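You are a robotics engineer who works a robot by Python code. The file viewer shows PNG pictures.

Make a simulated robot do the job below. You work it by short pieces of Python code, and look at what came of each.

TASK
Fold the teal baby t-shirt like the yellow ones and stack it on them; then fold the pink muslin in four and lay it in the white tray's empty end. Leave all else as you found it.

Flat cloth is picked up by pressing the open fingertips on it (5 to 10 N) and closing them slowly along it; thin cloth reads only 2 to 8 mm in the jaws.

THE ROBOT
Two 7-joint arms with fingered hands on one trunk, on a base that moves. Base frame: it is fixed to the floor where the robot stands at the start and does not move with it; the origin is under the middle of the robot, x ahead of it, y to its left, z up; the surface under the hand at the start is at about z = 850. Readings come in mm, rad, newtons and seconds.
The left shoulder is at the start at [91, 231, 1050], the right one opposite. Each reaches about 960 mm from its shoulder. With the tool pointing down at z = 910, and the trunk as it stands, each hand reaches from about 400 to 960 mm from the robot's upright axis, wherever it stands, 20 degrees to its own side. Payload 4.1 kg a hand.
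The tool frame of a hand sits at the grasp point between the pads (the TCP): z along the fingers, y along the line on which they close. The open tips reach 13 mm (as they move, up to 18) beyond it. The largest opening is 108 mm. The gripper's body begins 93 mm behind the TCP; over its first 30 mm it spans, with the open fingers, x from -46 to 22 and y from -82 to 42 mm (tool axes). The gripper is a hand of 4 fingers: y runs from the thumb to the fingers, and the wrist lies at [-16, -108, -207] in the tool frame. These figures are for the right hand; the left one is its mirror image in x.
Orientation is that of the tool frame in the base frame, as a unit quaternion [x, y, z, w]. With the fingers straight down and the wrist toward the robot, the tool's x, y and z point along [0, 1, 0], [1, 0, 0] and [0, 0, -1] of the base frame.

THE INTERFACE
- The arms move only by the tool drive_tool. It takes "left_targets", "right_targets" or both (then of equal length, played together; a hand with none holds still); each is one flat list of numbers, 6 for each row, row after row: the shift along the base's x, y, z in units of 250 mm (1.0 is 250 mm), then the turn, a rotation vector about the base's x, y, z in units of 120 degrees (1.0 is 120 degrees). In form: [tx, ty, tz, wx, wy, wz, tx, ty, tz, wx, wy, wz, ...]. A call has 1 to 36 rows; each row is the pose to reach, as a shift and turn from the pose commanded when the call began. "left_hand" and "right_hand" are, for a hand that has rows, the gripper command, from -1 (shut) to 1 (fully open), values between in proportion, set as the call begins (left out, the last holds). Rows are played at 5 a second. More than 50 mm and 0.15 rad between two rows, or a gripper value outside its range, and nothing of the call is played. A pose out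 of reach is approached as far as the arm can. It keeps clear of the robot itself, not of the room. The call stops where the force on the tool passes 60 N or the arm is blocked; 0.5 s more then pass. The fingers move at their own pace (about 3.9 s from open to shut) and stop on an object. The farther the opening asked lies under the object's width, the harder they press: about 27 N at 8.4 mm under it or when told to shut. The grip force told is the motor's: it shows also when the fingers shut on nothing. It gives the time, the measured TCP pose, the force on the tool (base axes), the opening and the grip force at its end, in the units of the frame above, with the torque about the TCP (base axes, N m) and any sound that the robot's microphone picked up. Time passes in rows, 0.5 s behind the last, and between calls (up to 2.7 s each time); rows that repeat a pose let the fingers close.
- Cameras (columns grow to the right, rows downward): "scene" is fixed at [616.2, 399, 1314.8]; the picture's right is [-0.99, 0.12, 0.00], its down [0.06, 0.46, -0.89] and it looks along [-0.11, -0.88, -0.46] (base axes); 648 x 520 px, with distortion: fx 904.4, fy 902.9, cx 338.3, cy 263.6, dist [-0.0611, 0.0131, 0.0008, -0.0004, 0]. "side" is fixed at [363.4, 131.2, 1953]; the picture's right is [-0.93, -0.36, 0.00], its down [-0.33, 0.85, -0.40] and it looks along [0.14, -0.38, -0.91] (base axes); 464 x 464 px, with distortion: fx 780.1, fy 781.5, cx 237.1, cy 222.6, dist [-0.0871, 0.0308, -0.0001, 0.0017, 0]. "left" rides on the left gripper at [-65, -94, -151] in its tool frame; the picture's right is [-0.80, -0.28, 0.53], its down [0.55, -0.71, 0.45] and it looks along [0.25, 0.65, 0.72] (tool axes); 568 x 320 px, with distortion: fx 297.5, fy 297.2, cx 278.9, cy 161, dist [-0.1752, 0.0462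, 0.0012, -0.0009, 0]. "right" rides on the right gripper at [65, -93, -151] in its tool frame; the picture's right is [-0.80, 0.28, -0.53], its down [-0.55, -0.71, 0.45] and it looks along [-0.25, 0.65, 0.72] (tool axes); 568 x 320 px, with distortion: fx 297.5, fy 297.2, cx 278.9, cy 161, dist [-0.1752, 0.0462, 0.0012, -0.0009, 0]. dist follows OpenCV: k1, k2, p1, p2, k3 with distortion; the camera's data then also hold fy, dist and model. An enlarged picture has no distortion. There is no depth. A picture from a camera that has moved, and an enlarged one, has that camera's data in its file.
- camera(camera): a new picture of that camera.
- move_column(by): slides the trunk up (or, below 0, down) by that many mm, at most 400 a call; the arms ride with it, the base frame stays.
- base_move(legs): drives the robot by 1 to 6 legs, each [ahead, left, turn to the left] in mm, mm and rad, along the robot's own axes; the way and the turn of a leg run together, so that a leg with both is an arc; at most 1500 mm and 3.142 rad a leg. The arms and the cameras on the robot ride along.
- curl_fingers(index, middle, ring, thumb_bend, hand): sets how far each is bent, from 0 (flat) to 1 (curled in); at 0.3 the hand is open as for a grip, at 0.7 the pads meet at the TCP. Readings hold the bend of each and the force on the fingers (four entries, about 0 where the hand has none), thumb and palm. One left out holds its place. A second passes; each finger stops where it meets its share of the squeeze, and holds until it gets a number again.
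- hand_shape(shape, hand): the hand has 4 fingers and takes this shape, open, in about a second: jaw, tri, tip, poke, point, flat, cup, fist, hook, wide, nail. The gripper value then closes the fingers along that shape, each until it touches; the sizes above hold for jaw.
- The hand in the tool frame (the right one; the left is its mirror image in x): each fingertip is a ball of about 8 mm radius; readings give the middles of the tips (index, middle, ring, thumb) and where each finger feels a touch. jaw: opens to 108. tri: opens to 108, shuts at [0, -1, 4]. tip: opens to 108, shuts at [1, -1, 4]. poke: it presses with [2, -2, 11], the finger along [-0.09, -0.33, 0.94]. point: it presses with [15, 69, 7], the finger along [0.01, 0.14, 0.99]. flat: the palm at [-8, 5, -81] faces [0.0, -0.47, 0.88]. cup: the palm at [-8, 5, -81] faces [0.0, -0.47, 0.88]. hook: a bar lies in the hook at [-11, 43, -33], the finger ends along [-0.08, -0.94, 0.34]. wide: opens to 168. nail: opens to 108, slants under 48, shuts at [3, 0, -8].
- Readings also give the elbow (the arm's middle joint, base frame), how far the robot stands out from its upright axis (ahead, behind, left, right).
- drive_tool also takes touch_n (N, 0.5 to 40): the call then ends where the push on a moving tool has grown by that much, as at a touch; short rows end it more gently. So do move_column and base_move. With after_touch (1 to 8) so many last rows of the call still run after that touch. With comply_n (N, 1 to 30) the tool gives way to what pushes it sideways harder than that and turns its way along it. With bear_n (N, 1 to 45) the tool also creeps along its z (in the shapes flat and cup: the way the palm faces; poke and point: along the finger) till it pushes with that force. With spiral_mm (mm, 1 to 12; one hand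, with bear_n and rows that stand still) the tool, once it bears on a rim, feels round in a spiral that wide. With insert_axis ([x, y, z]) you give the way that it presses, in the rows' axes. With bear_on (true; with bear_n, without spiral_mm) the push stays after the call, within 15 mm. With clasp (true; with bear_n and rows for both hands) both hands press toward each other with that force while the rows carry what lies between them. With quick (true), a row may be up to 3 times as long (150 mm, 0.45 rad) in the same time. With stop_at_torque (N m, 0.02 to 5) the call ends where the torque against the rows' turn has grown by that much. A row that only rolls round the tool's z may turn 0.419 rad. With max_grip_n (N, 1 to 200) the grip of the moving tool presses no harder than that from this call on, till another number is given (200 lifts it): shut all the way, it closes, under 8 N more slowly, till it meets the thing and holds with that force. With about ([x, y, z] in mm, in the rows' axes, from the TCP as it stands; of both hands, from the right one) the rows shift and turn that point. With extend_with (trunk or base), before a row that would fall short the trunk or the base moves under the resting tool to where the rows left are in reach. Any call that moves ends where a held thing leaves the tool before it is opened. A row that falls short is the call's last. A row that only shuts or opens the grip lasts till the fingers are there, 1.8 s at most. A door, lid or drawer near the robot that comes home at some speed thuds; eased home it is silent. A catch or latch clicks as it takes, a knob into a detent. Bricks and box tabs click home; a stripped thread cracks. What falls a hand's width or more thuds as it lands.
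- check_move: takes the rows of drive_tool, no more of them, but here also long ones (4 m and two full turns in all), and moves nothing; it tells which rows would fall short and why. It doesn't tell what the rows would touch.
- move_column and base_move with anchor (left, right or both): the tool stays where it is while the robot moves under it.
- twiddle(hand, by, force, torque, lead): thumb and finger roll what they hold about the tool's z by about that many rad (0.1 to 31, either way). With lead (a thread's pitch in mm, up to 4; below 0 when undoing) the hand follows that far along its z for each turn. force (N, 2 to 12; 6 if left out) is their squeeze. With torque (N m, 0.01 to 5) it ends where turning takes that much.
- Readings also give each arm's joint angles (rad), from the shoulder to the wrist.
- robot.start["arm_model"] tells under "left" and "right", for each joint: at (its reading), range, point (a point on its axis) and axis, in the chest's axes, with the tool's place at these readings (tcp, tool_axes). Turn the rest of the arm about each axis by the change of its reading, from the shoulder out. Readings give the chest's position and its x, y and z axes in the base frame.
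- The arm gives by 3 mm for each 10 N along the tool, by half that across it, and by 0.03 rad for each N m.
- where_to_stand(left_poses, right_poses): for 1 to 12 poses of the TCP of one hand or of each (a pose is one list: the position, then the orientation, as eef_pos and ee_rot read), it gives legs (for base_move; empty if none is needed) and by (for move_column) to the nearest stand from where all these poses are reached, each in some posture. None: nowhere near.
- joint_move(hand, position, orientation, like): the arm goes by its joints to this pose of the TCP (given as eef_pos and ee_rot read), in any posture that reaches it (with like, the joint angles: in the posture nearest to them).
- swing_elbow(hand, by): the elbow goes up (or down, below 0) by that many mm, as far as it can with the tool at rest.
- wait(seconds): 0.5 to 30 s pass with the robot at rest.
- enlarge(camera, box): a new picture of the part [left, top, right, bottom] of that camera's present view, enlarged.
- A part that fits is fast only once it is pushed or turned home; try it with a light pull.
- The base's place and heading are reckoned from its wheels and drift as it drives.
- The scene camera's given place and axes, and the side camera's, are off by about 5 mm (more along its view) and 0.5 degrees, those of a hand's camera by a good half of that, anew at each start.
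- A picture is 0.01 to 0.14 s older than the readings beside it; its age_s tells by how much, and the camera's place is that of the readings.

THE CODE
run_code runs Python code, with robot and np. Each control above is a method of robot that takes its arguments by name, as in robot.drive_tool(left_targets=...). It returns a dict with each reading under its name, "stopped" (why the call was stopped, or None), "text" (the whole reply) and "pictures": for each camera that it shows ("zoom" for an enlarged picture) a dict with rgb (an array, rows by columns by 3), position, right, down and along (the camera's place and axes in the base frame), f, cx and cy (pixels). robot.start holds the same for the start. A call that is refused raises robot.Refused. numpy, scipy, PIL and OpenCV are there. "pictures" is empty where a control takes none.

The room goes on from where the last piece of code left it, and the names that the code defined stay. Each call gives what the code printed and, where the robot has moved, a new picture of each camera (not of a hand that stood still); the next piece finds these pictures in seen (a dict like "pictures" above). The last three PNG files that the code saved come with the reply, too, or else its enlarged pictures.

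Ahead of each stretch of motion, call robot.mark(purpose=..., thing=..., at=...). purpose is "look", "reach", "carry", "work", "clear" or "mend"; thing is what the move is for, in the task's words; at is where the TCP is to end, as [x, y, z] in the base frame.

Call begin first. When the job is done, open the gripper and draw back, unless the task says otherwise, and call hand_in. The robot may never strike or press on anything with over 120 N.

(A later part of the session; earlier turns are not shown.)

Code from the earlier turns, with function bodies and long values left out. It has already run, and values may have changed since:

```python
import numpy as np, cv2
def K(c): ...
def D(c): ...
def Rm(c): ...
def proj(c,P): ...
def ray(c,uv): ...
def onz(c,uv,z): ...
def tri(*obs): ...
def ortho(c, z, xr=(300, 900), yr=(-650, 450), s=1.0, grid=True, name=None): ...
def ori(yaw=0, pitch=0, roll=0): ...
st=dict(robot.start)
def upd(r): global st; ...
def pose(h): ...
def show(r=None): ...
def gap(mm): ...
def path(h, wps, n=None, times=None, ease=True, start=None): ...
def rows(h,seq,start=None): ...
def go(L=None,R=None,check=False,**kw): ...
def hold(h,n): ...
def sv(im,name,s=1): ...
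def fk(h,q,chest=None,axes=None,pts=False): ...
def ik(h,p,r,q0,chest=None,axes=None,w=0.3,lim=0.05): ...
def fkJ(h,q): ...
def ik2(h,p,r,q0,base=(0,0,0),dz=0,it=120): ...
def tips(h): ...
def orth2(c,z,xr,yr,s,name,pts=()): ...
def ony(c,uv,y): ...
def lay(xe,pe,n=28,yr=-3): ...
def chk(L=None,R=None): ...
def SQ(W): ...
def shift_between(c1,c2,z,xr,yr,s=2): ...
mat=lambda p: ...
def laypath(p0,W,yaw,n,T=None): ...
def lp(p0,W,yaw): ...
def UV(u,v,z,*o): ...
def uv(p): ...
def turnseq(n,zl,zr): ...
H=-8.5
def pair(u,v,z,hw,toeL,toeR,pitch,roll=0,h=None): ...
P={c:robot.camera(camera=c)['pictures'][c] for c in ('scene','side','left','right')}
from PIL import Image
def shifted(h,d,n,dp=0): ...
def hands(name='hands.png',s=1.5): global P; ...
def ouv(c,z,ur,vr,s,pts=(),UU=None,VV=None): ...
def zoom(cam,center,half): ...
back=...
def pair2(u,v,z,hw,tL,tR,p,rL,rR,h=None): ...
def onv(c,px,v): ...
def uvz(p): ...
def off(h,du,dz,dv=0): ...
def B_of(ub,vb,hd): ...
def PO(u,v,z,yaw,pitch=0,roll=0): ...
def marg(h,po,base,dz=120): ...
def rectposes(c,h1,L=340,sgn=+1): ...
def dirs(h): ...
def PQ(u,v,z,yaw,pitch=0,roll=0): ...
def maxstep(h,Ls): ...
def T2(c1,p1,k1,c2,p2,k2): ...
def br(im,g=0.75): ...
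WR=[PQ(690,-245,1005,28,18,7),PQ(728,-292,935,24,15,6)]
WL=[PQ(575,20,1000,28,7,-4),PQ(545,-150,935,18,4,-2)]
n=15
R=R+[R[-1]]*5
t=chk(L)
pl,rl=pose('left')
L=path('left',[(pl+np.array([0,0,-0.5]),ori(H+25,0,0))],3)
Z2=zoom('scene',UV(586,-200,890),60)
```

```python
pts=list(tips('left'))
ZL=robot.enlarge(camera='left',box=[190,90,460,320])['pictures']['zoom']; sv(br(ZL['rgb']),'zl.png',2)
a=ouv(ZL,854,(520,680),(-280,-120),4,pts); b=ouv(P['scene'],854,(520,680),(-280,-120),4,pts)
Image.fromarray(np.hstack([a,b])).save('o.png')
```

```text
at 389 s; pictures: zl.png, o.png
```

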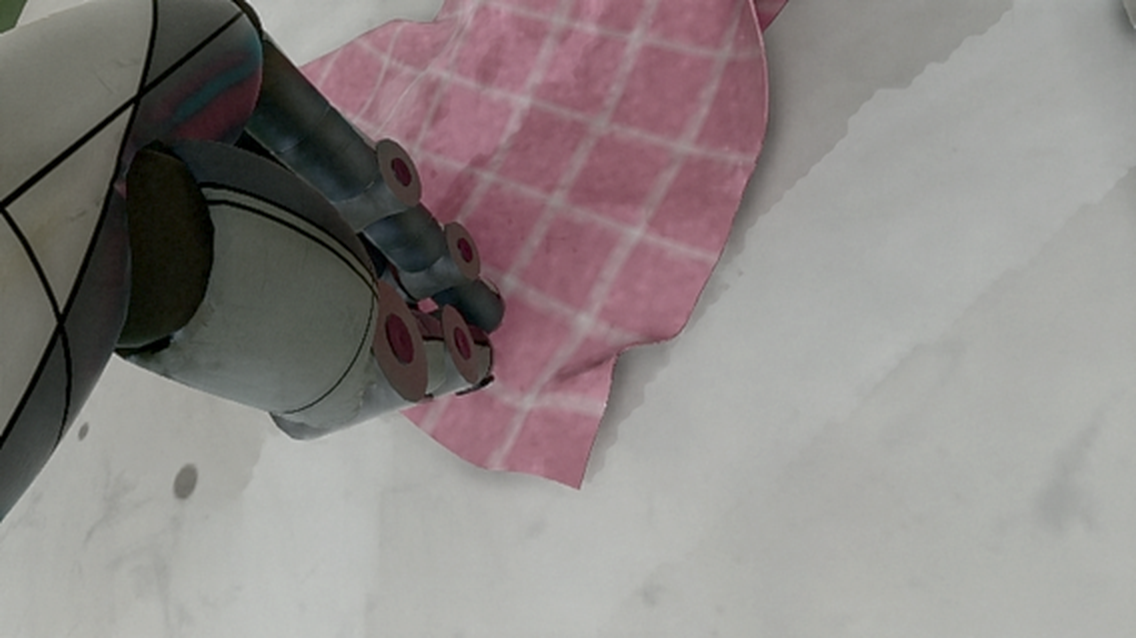

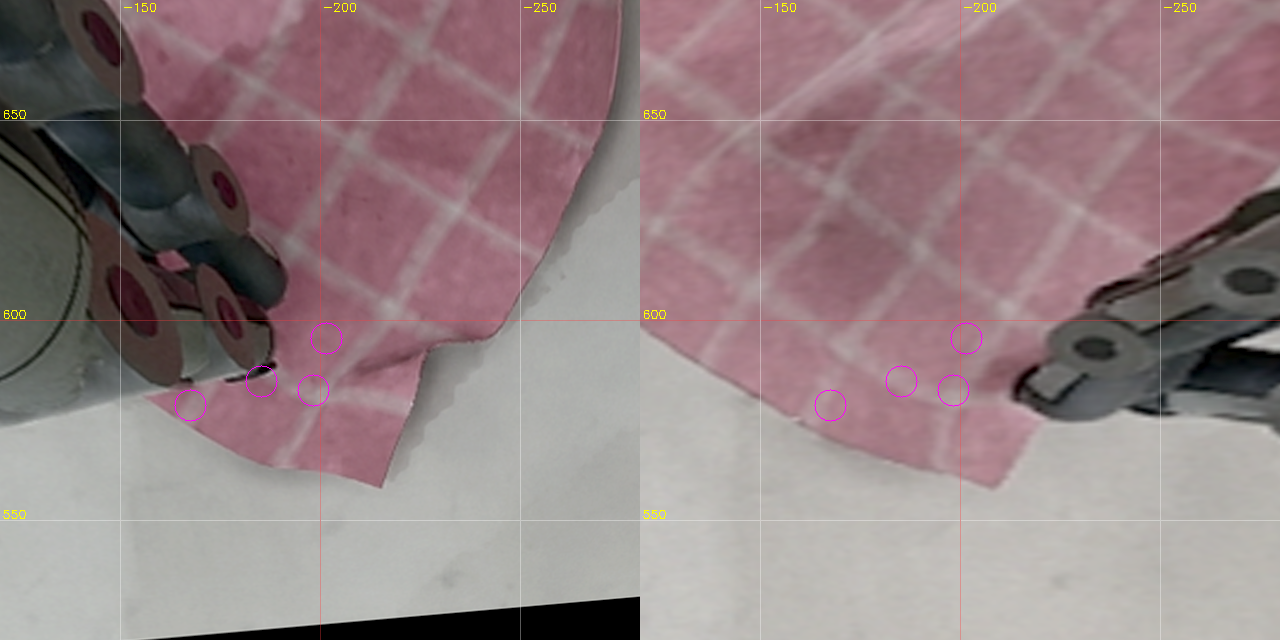

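```python
robot.mark(purpose='mend',thing='pink muslin (pinch the second corner anew)',at=[float(x) for x in np.round(UV(606,-192,863))])
L=path('left',[PQ(604,-193,890,25,0,0),PQ(606,-192.5,868,25,0,0)],12,times=[0.75,1])
t=chk(L);print(t)
if 'every row' in t:
    r=go(L,left_hand=gap(60))
    r=go(hold('left',6),bear_n=10)
    print([ (tuple(uv(t)),round(t[2],1)) for t in tips('left')],st['left_torque'],st['left_fingertips'])
    hands()
    Z2=zoom('scene',UV(606,-195,880),70); sv(br(Z2['rgb']),'z2.png',1.6)
```

```text
every row is in reach
stopped: None t 392.2
left [570.5, -279.7, 868.2] F [0.0, -0.1, 1.7] gap 57.9 grip 0.1 ff [0.0, 0.0, 0.0, 0.1, 0.0, 0.0] q [ 1.83  0.73 -1.91  1.9  -2.02  1.26 -1.  ]
right [676.5, -397.2, 934.8] F [-0.6, -0.9, -1.0] gap 0.0 grip 14.0 ff [0.1, 0.0, 0.0, 0.0, 0.0, 0.0] q [ 1.69  0.78 -1.67  1.61 -2.18  0.59 -1.9 ]
stopped: None t 393.9
left [571.1, -280.2, 863.2] F [-0.1, 1.5, 10.7] gap 59.7 grip 0.0 ff [0.0, 0.0, 0.0, 0.0, 0.2, 0.1] q [ 1.82  0.72 -1.91  1.9  -2.04  1.26 -0.99]
right [676.0, -397.2, 935.0] F [-0.6, -0.9, -1.1] gap 0.0 grip 14.3 ff [0.1, 0.1, 0.1, 0.0, 0.0, 0.0] q [ 1.69  0.78 -1.67  1.61 -2.18  0.59 -1.91]
[((np.float64(644.1), np.float64(-185.6)), np.float64(858.5)), ((np.float64(634.9), np.float64(-167.7)), np.float64(859.9)), ((np.float64(628.9), np.float64(-151.3)), np.float64(862.2)), ((np.float64(570.2), np.float64(-204.8)), np.float64(859.6))] [0.02, -0.26, 0.21] [[-9.7, 37.2, 5.1], [10.4, 36.4, 3.7], [27.8, 38.0, 1.5], [4.2, -37.9, 3.2]]
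at 394 s; pictures: scene, left, side, hands.png, z2.png
```

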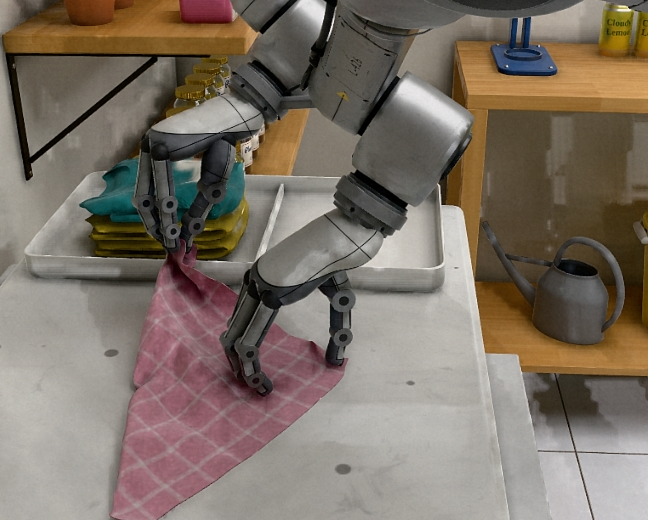

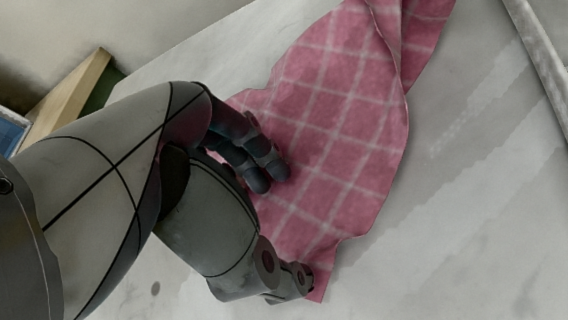

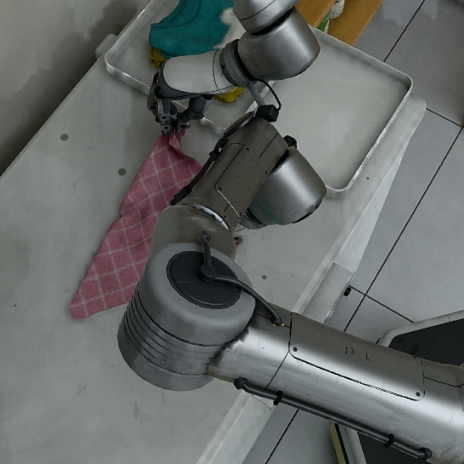

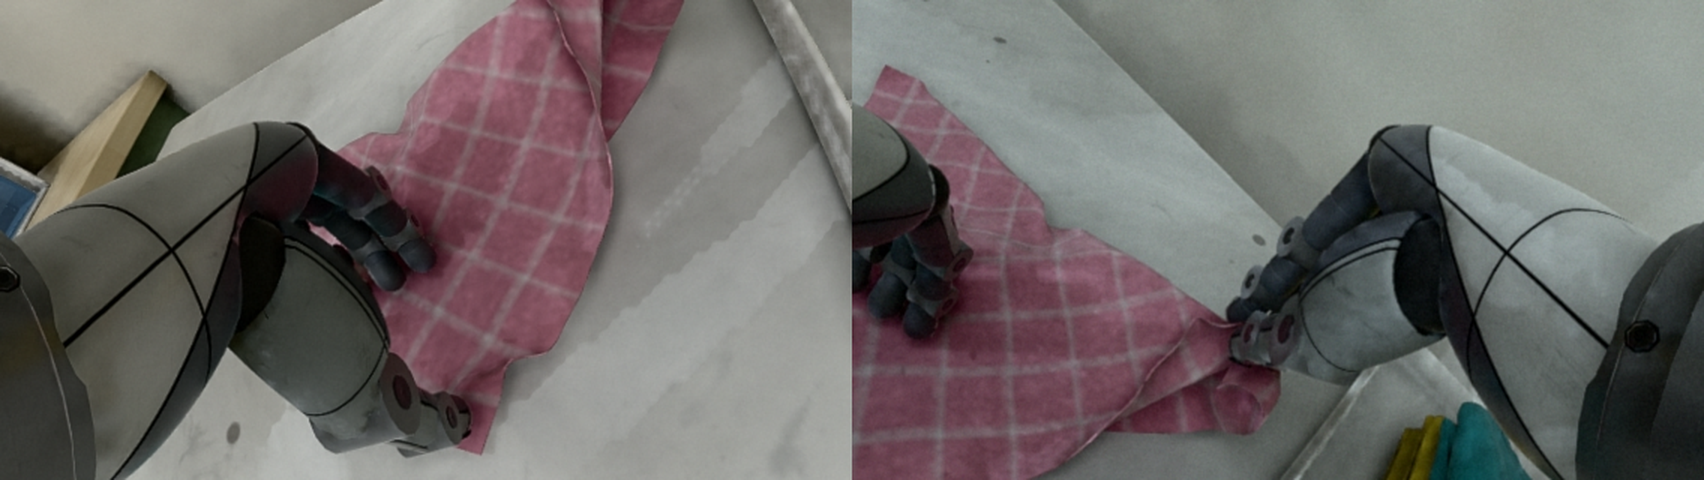

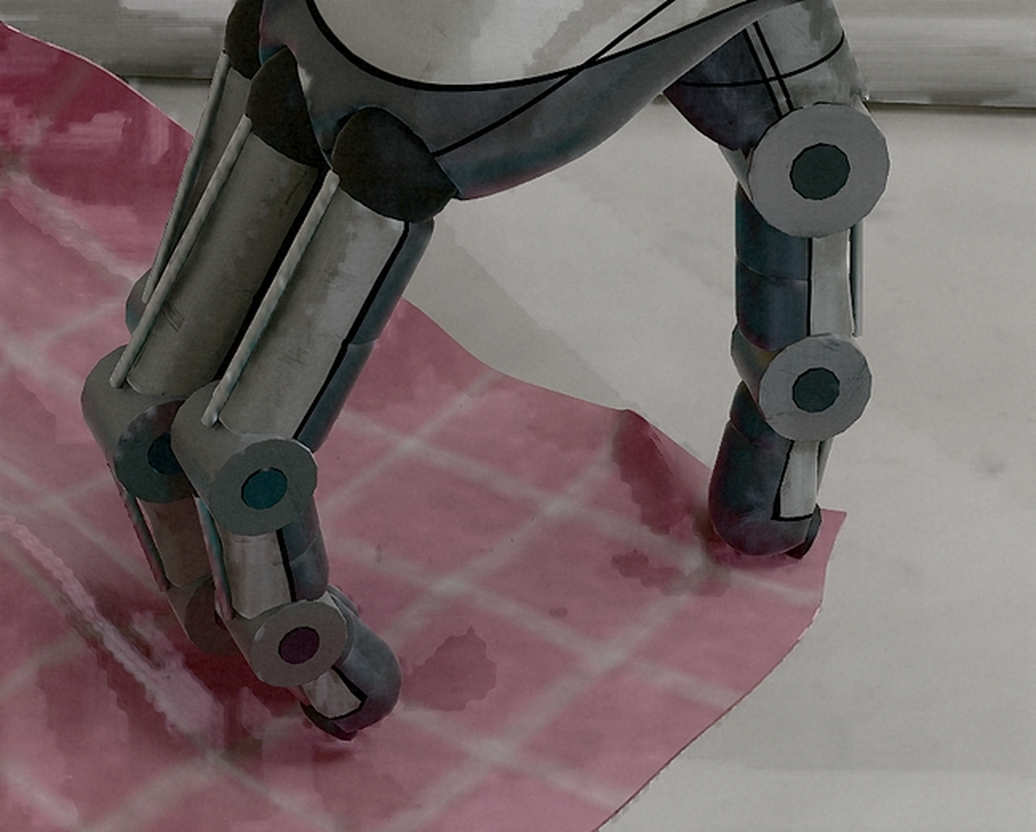

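```python
pl,rl=pose('left')
r=go([(pl,ori(H+25,0.7,0))]*7,bear_n=10,left_hand=gap(28))
print([ (tuple(uv(t)),round(t[2],1)) for t in tips('left')],st['left_torque'],st['left_fingertips'])
Z2=zoom('scene',UV(606,-195,880),70); sv(br(Z2['rgb']),'z2.png',1.6)
```

```text
stopped: None t 395.8
left [571.3, -280.1, 861.9] F [0.7, 0.9, 11.4] gap 20.7 grip 1.2 ff [0.1, 0.0, 0.1, 0.0, 0.5, 0.0] q [ 1.82  0.72 -1.91  1.9  -2.04  1.26 -0.99]
right [676.0, -397.4, 935.1] F [-0.4, -1.1, -1.1] gap 0.0 grip 13.5 ff [0.0, 0.0, 0.1, 0.0, 0.0, 0.0] q [ 1.69  0.78 -1.67  1.61 -2.18  0.59 -1.91]
[((np.float64(621.4), np.float64(-194.6)), np.float64(859.6)), ((np.float64(616.4), np.float64(-175.8)), np.float64(859.1)), ((np.float64(605.5), np.float64(-162.0)), np.float64(861.2)), ((np.float64(593.4), np.float64(-198.7)), np.float64(859.9))] [0.08, 0.01, 0.18] [[-8.3, 12.6, 2.4], [10.9, 16.1, 2.9], [28.0, 12.0, 0.8], [-0.1, -14.5, 1.9]]
at 396 s; pictures: scene, left, side, z2.png
```

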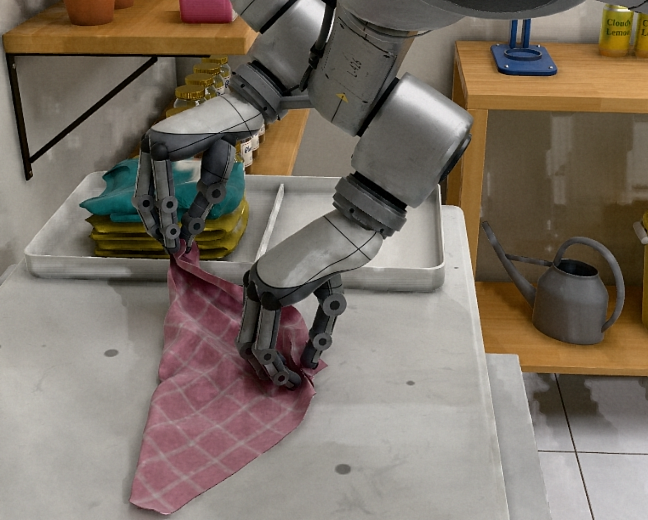

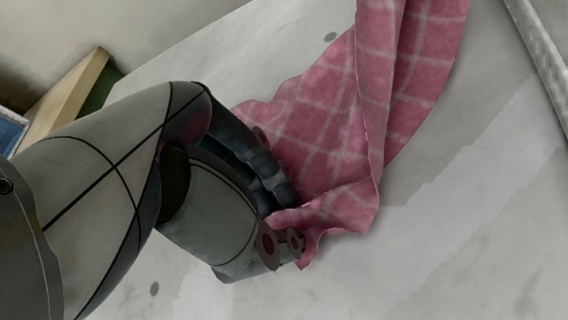

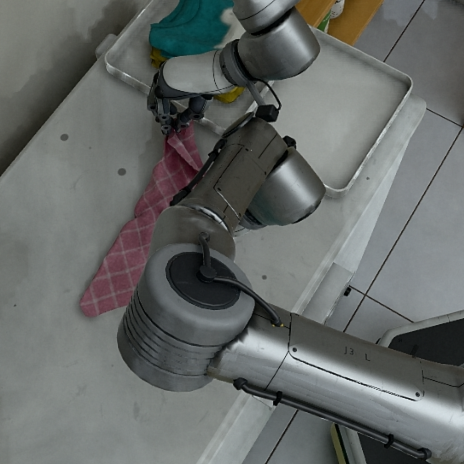

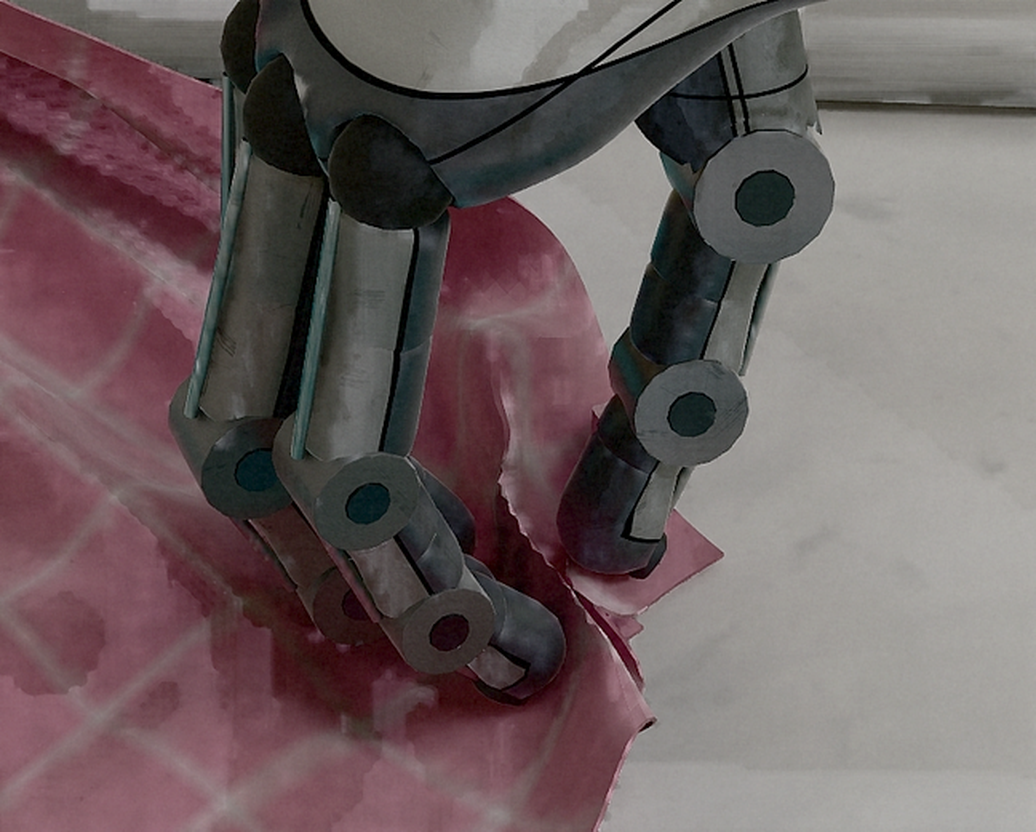

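```python
r=go(shifted('left',-back('left',6),6),bear_n=8,left_hand=-1,max_grip_n=14)
print(np.round(st['left_fingertips']),st['left_bend'])
r=go(path('left',[off('left',2,16),off('left',6,42,2)],4))
print(np.round(st['left_fingertips']),st['left_bend'])
hands()
Z2=zoom('scene',UV(640,-220,900),110); sv(br(Z2['rgb']),'z2.png',1.6)
```

```text
stopped: None t 397.8
left [576.1, -278.6, 862.3] F [-3.0, 0.0, 10.1] gap 9.0 grip 13.9 ff [0.0, 0.1, 0.0, 0.1, 0.1, 0.0] q [ 1.82  0.73 -1.92  1.89 -2.04  1.25 -1.  ]
right [675.9, -397.5, 935.2] F [-0.6, -1.4, -0.7] gap 0.0 grip 13.9 ff [0.0, 0.1, 0.0, 0.0, 0.0, 0.0] q [ 1.69  0.78 -1.67  1.61 -2.18  0.59 -1.91]
[[-7.  7.  3.]
 [11. 10.  3.]
 [28.  7.  0.]
 [-1. -8.  1.]] [0.71, 0.7, 0.7, 0.67]
stopped: None t 399.3
left [582.5, -277.0, 900.9] F [-0.8, 1.2, -0.5] gap 2.4 grip 14.4 ff [0.0, 0.0, 0.0, 0.0, 0.1, 0.0] q [ 1.87  0.78 -1.89  1.89 -1.97  1.26 -1.08]
right [676.5, -397.3, 934.9] F [-0.3, -1.2, -1.3] gap 0.0 grip 14.0 ff [0.0, 0.1, 0.1, 0.0, 0.0, 0.0] q [ 1.69  0.78 -1.67  1.61 -2.18  0.59 -1.9 ]
[[-10.   7.   4.]
 [ 10.   7.   4.]
 [ 29.   3.   2.]
 [ -1.  -8.   3.]] [0.7, 0.7, 0.71, 0.68]
at 400 s; pictures: scene, left, side, hands.png, z2.png
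```

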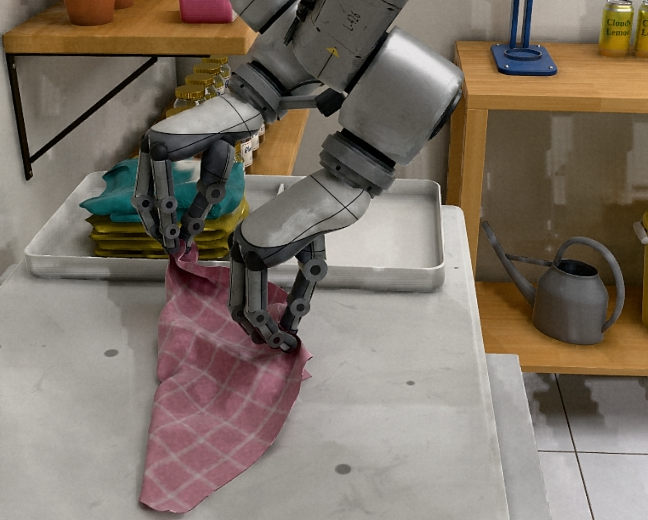

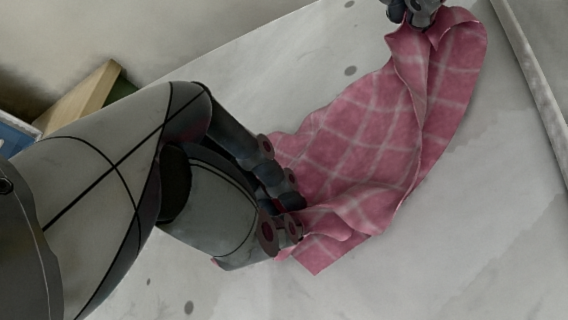

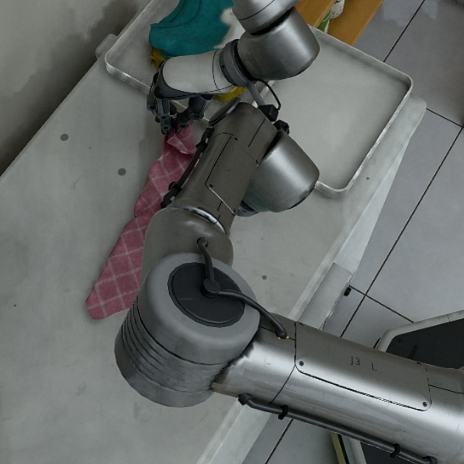

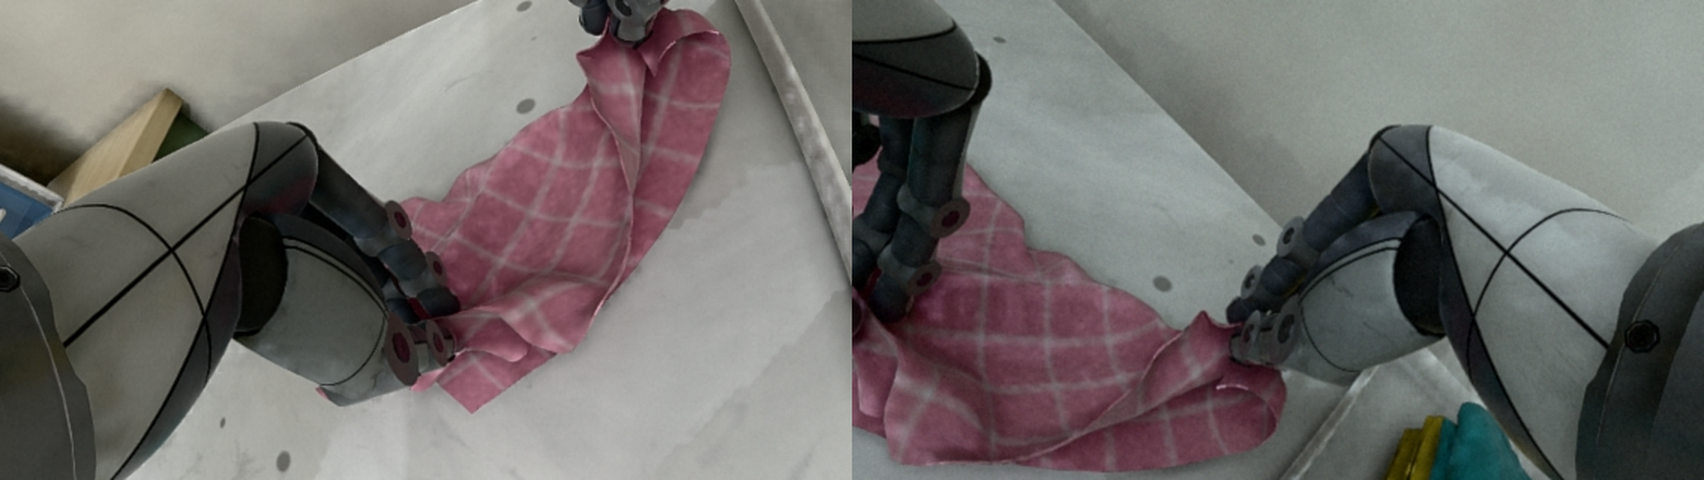

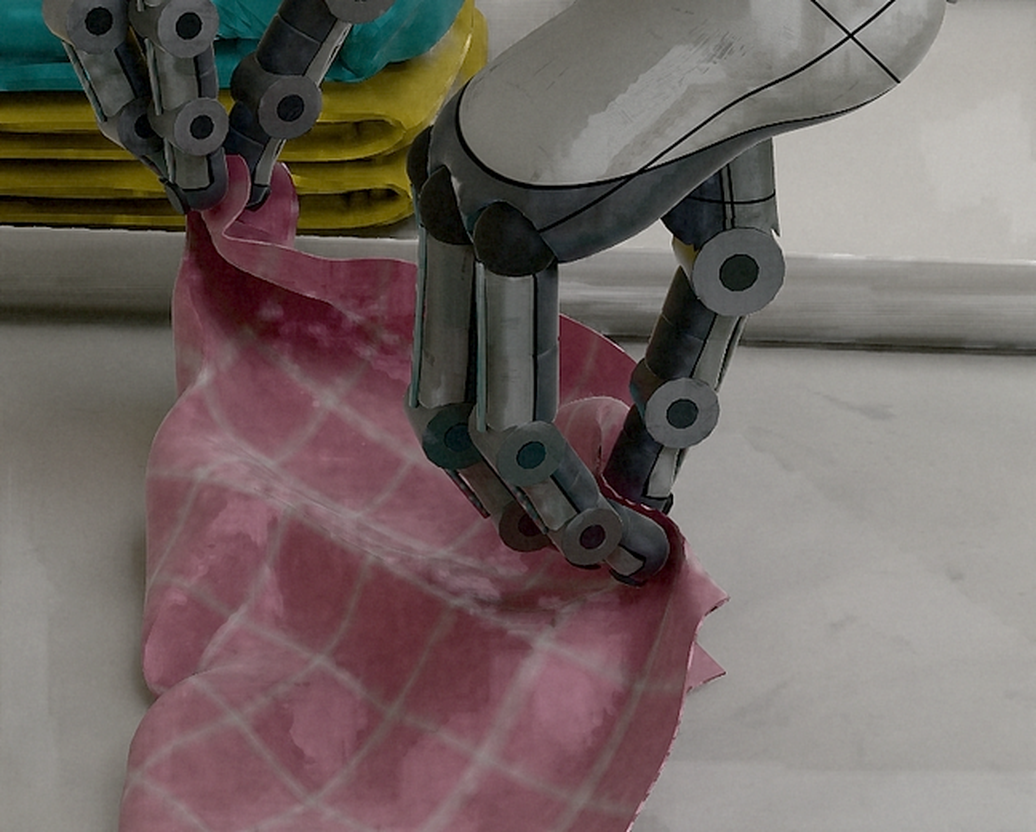

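```python
robot.mark(purpose='work',thing='pink muslin (lift by two corners to hang it out)',at=[float(x) for x in np.round(UV(610,-90,1150))])
WL=[PQ(615,-165,1010,24,10,-3),PQ(610,-90,1150,20,24,-5)]
WR=[PQ(715,-280,1030,24,17,6),PQ(690,-240,1150,24,24,6)]
L=path('left',WL,13);R=path('right',WR,13)
print([round(np.linalg.norm(a[0]-b[0])) for a,b in zip(L,R)])
t=chk(L,R);print(t)
if 'every row' in t:
    r=go(L,R)
    hands()
    sv(br(P['scene']['rgb']),'scene.png',1.6)
```

```text
[156, 155, 154, 154, 154, 154, 156, 157, 160, 162, 165, 168, 170]
every row is in reach
stopped: None t 403.6
left [589.4, -179.6, 1150.0] F [-0.9, -1.0, 1.1] gap 1.8 grip 14.1 ff [0.0, 0.0, 0.0, 0.0, 0.0, 0.0] q [ 2.3   1.26 -1.86  2.2  -2.05  1.35 -1.31]
right [647.1, -338.4, 1149.9] F [-1.4, -1.4, -2.5] gap 0.0 grip 13.6 ff [0.0, 0.1, 0.0, 0.0, 0.1, 0.0] q [ 2.    0.85 -1.56  1.7  -1.99  0.74 -1.9 ]
at 404 s; pictures: scene, right, left, side, hands.png, scene.png
```

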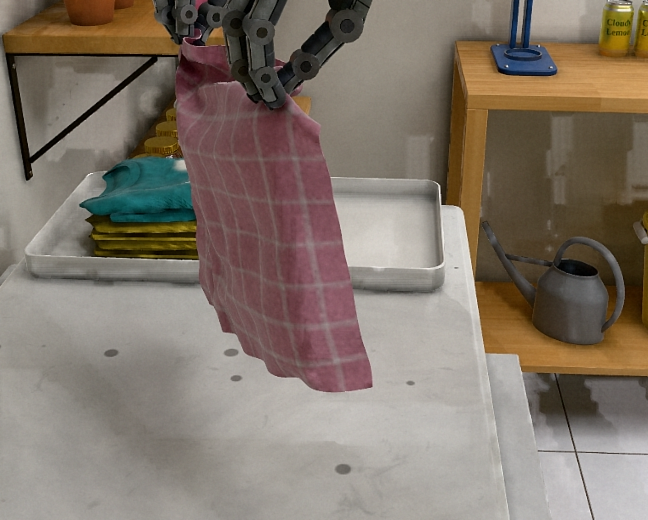

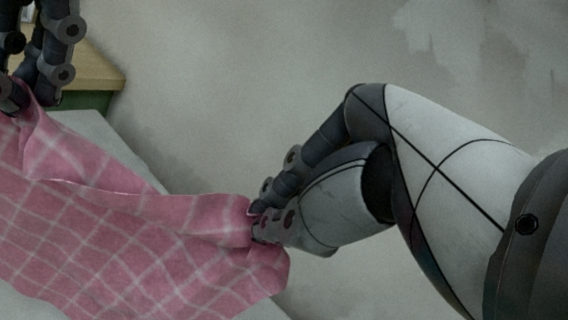

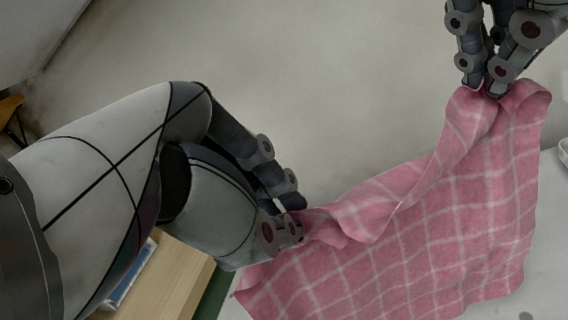

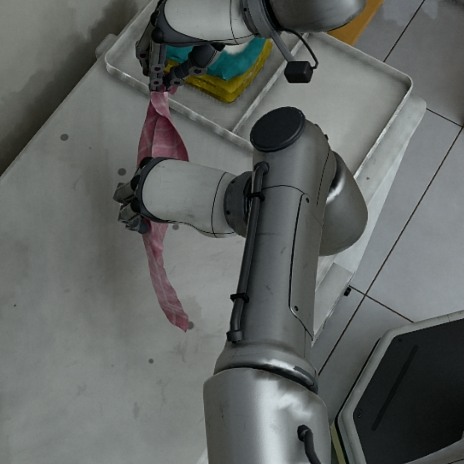

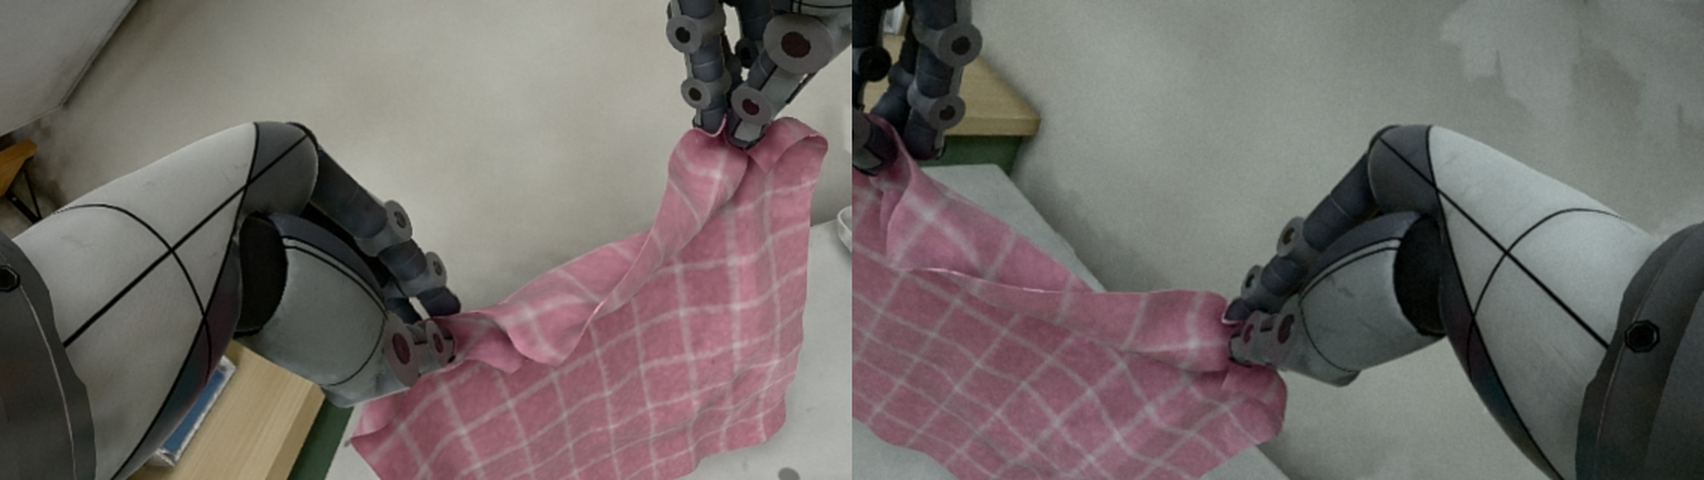

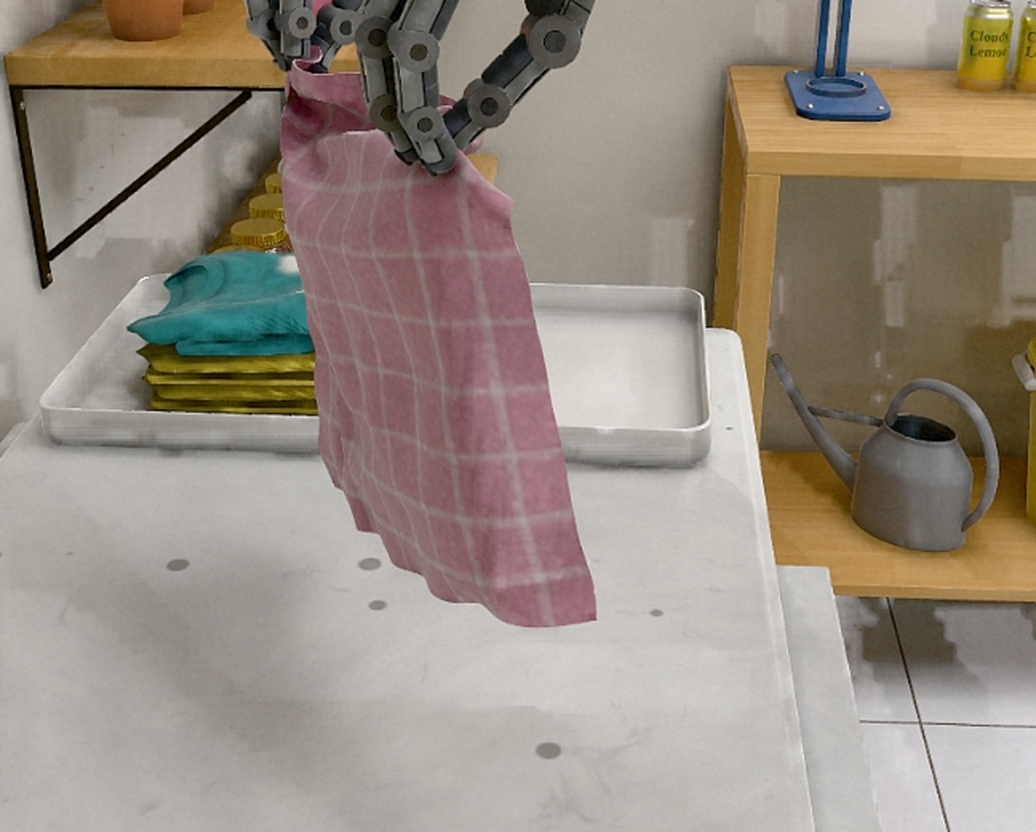

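```python
p,e=tri((P['scene'],np.array([[372,388.]])),(P['side'],np.array([[187,331.]]))); print('bottom L',uvz(p),e)
p,e=tri((P['scene'],np.array([[320,127.]])),(P['left'],np.array([[231,294.]]))); print('tip L',uvz(p),e)
def PR(c,s,z,hw,h,yL,yR,p,rl=5):
    d,l=dirs(h); c=np.array(c,float)
    a=c+s*d+hw*l; b=c+s*d-hw*l
    return PQ(a[0],a[1],z,yL,p,-rl),PQ(b[0],b[1],z,yR,p,rl)
c0=(665,-125)
W=[PR(c0,100,1150,86,20,10,24,26),PR(c0,180,1110,86,15,2,24,28),PR(c0,150,1070,86,15,0,25,28),PR(c0,20,975,86,15,-6,30,24),PR(c0,-110,905,86,15,-12,38,18)]
L=path('left',[w[0] for w in W],32);R=path('right',[w[1] for w in W],32)
print(maxstep('left',L),chk(L,R))
W2=W+[PR(c0,-92,866,86,15,-14,40,3,0)]
L2=path('left',[w[0] for w in W2],36);R2=path('right',[w[1] for w in W2],36)
print(chk(L2,R2))
```

```text
bottom L [539.2 -33.5 946.8] [0.033059713121709425, 0.033059713121574706]
tip L [ 573.9  -47.2 1132.2] [0.3777631799437819, 0.377763179943436]
(np.float64(27.6), 0.035) every row is in reach
every row is in reach
at 404 s; pictures: scene, side
```

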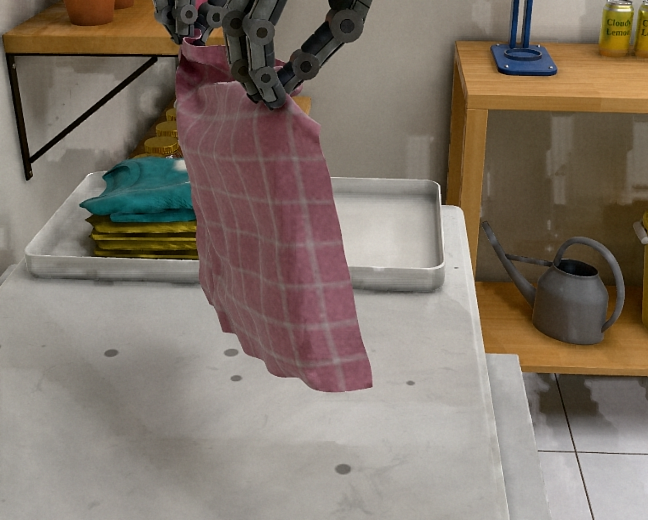

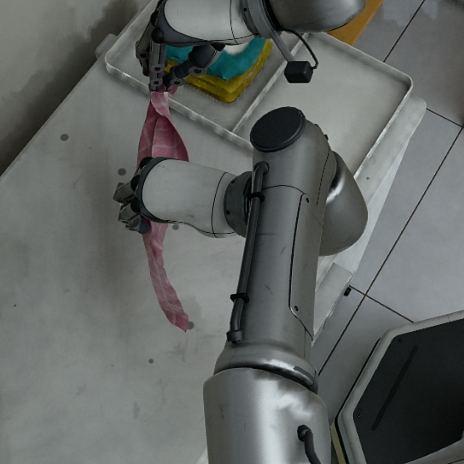

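```python
robot.mark(purpose='work',thing='pink muslin (spread it flat)',at=[float(x) for x in np.round(PR(c0,-85,905,86,15,0,0,0)[0][0])])
W=[PR(c0,100,1130,86,20,10,24,26),PR(c0,190,1085,87,15,2,24,28),PR(c0,150,1052,87,15,0,25,28),PR(c0,60,1005,87,15,-4,28,26),PR(c0,-30,950,87,15,-8,33,22),PR(c0,-88,908,87,15,-12,38,18)]
L=path('left',[w[0] for w in W],28);R=path('right',[w[1] for w in W],28)
t=chk(L,R);print(t)
if 'every row' in t:
    r=go(L,R)
    hands()
    sv(br(P['scene']['rgb']),'scene.png',1.6)
    Image.fromarray(ouv(P['side'],854,(430,900),(-360,100),2)).save('o.png')
```

```text
every row is in reach
stopped: None t 410.8
left [542.7, -145.7, 908.0] F [0.7, -0.3, 1.0] gap 2.1 grip 13.6 ff [0.1, 0.0, 0.0, 0.0, 0.1, 0.1] q [ 1.6   1.47 -1.81  2.41 -2.75  0.82 -1.41]
right [561.4, -317.7, 908.0] F [0.4, -2.6, 1.6] gap 0.0 grip 13.9 ff [0.1, 0.0, 0.0, 0.1, 0.1, 0.1] q [ 1.6   0.75 -1.57  1.96 -2.5   0.72 -1.72]
at 411 s; pictures: scene, right, left, side, hands.png, scene.png, o.png
```

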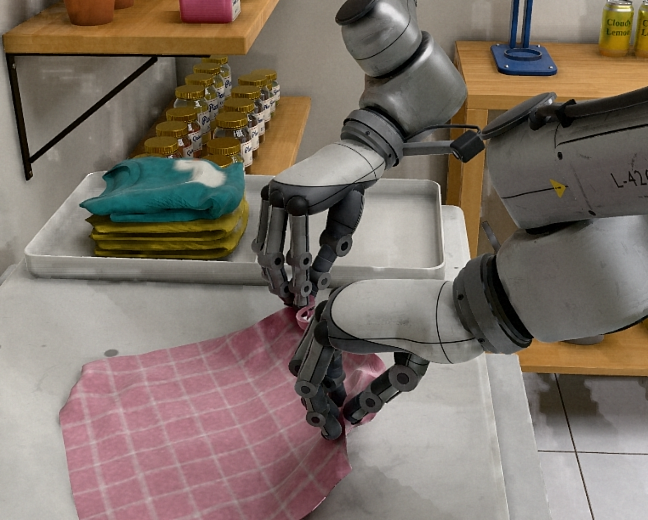

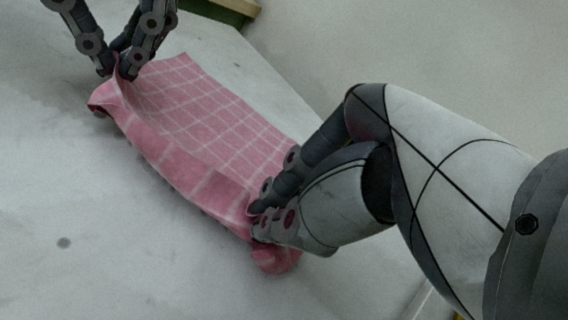

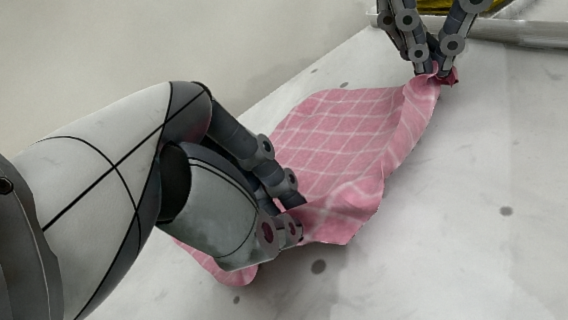

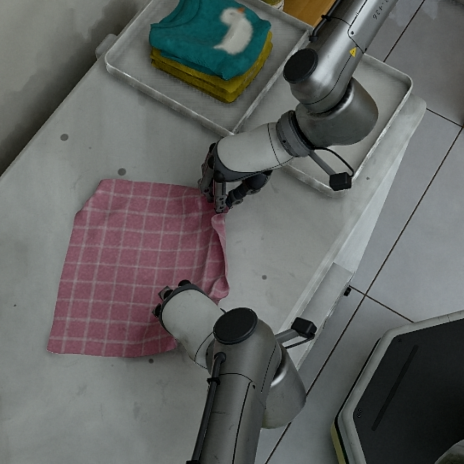

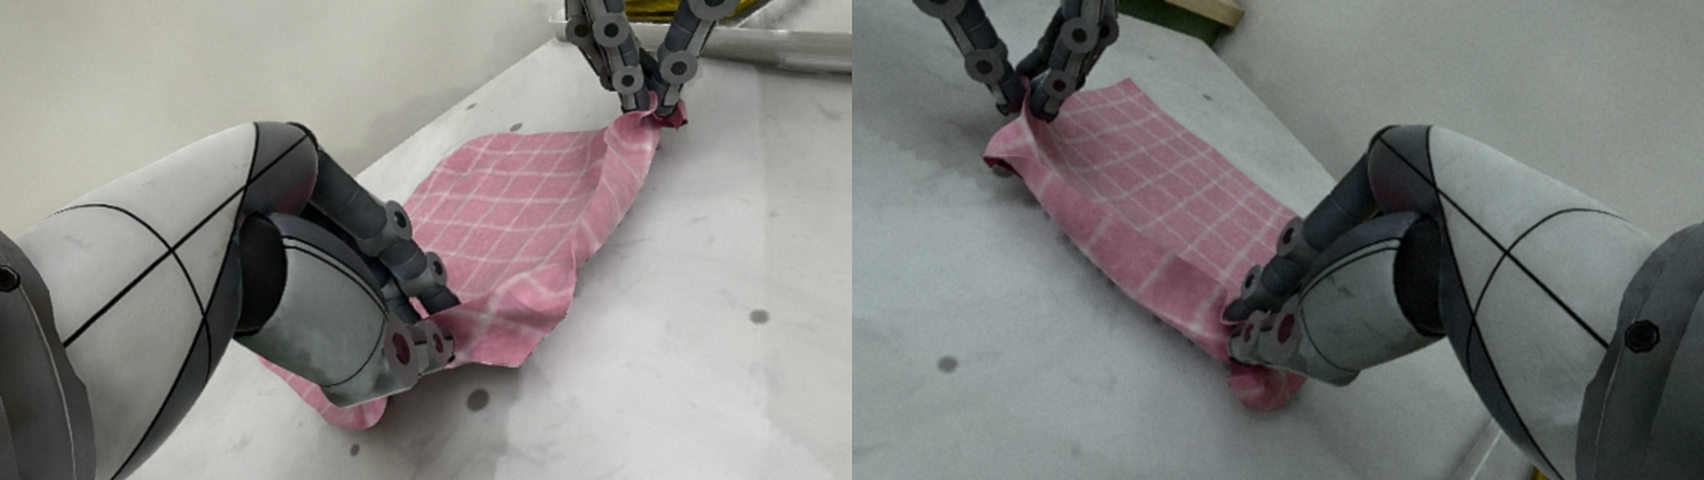

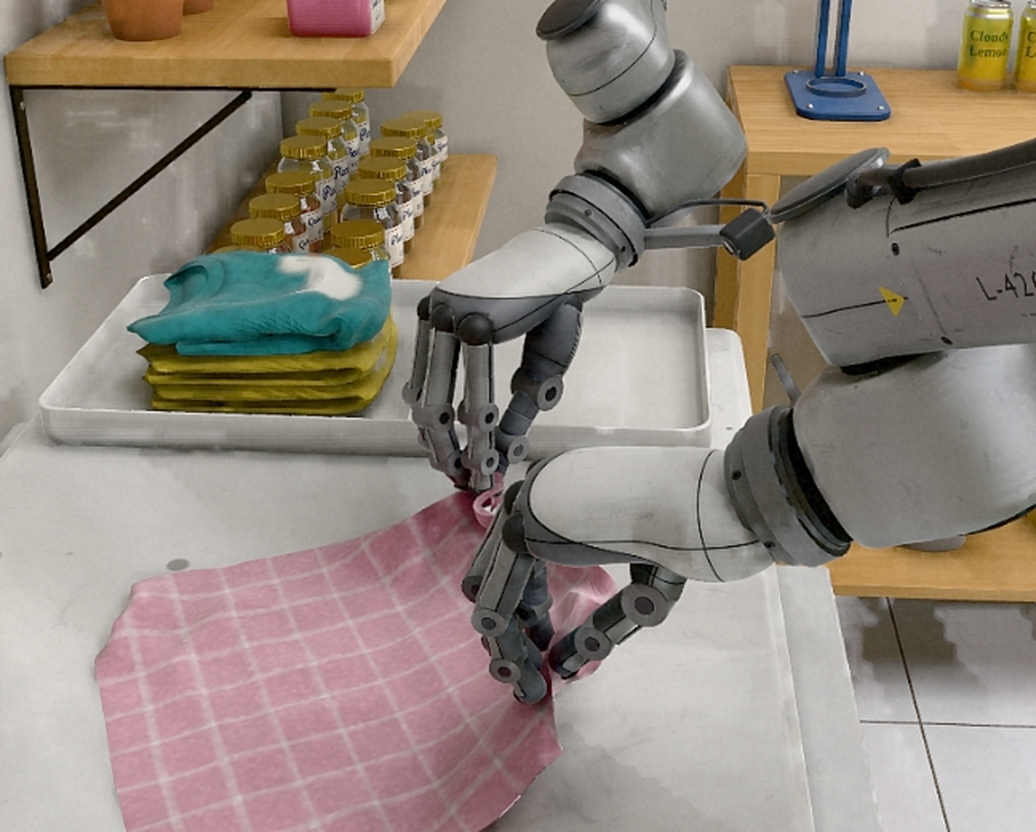

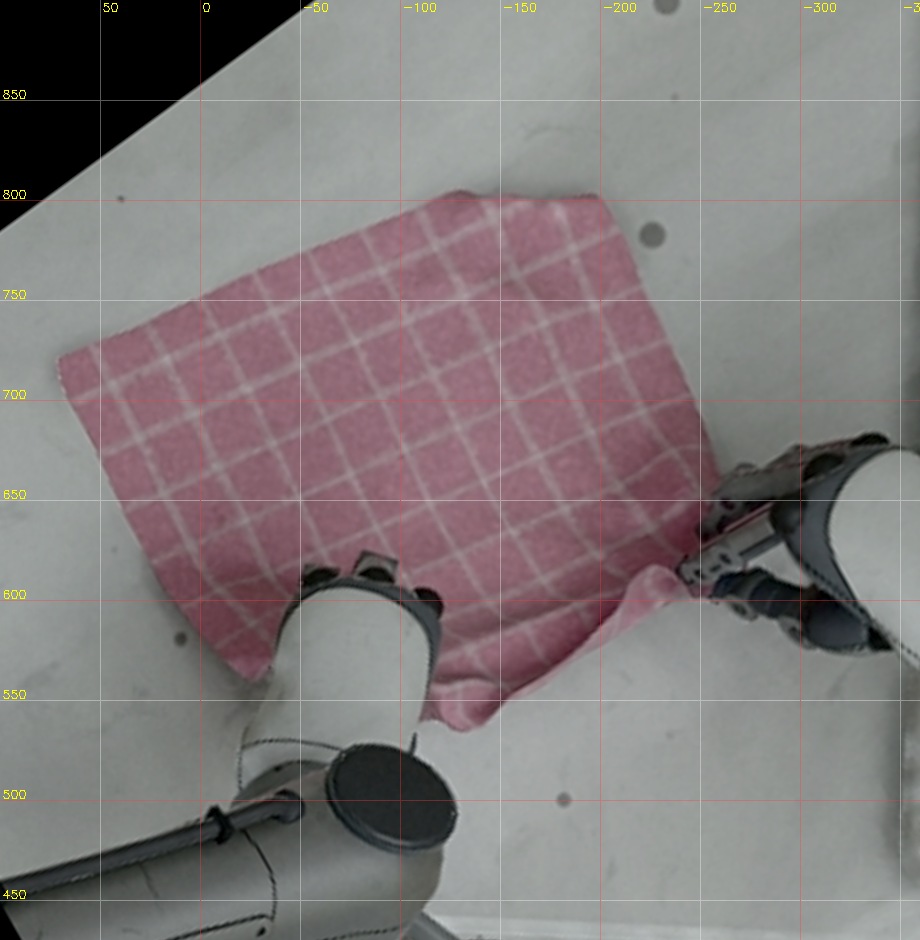

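```python
w1=PR(c0,-84,885,87,15,-14,42,9,2); w2=PR(c0,-74,867,87,15,-16,44,3,0)
L=path('left',[w1[0],w2[0]],6);R=path('right',[w1[1],w2[1]],6)
t=chk(L,R);print(t)
if 'every row' in t:
    r=go(L,R)
    r=go(hold('left',3),hold('right',3),bear_n=5)
    robot.mark(purpose='clear',thing='pink muslin (let the corners go, stroking them flat)',at=[float(x) for x in np.round(pose('left')[0]+back('left',30))])
    def lin(h,d,n,n1): 
        p,r=pose(h); return [(p+d*min(1,(i+1)/n1),r) for i in range(n)]
    L=lin('left',back('left',32),12,11);R=lin('right',back('right',28),12,9)
    t=chk(L,R);print(t)
    r=go(L,R,bear_n=5,left_hand=gap(62),right_hand=gap(52))
    hands()
    sv(br(P['scene']['rgb']),'scene.png',1.6)
    Image.fromarray(ouv(P['side'],854,(430,900),(-360,100),2)).save('o.png')
```

```text
every row is in reach
stopped: None t 412.6
left [555.4, -144.1, 867.9] F [-0.5, -0.1, 1.3] gap 2.1 grip 13.6 ff [0.0, 0.0, 0.0, 0.0, 0.0, 0.0] q [ 1.74  1.31 -1.99  2.17 -2.36  0.7  -1.74]
right [575.8, -317.0, 868.2] F [-2.0, 0.5, 2.4] gap 0.0 grip 14.2 ff [0.0, 0.0, 0.1, 0.0, 0.1, 0.1] q [ 1.8   0.59 -1.86  1.68 -2.    0.52 -2.09]
stopped: None t 413.8
left [556.1, -143.9, 865.4] F [0.3, -1.9, 2.7] gap 2.1 grip 14.1 ff [0.0, 0.1, 0.1, 0.1, 0.0, 0.0] q [ 1.73  1.31 -1.99  2.16 -2.37  0.7  -1.73]
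right [576.2, -316.6, 867.5] F [-2.5, -0.8, 5.0] gap 0.0 grip 14.1 ff [0.0, 0.1, 0.1, 0.1, 0.0, 0.0] q [ 1.8   0.59 -1.86  1.68 -2.    0.52 -2.09]
every row is in reach
stopped: None t 416.7
left [527.5, -130.9, 864.7] F [1.8, -1.3, 6.7] gap 62.7 grip 0.0 ff [0.1, 0.1, 0.1, 0.1, 5.9, 0.1] q [ 1.71  1.37 -1.98  2.26 -2.41  0.74 -1.71]
right [553.4, -332.0, 864.2] F [2.8, 2.4, 7.2] gap 52.2 grip 0.0 ff [0.0, 0.0, 0.0, 0.0, 8.9, 0.0] q [ 1.78  0.64 -1.84  1.78 -2.09  0.56 -2.02]
at 417 s; pictures: scene, right, left, side, hands.png, scene.png, o.png
```

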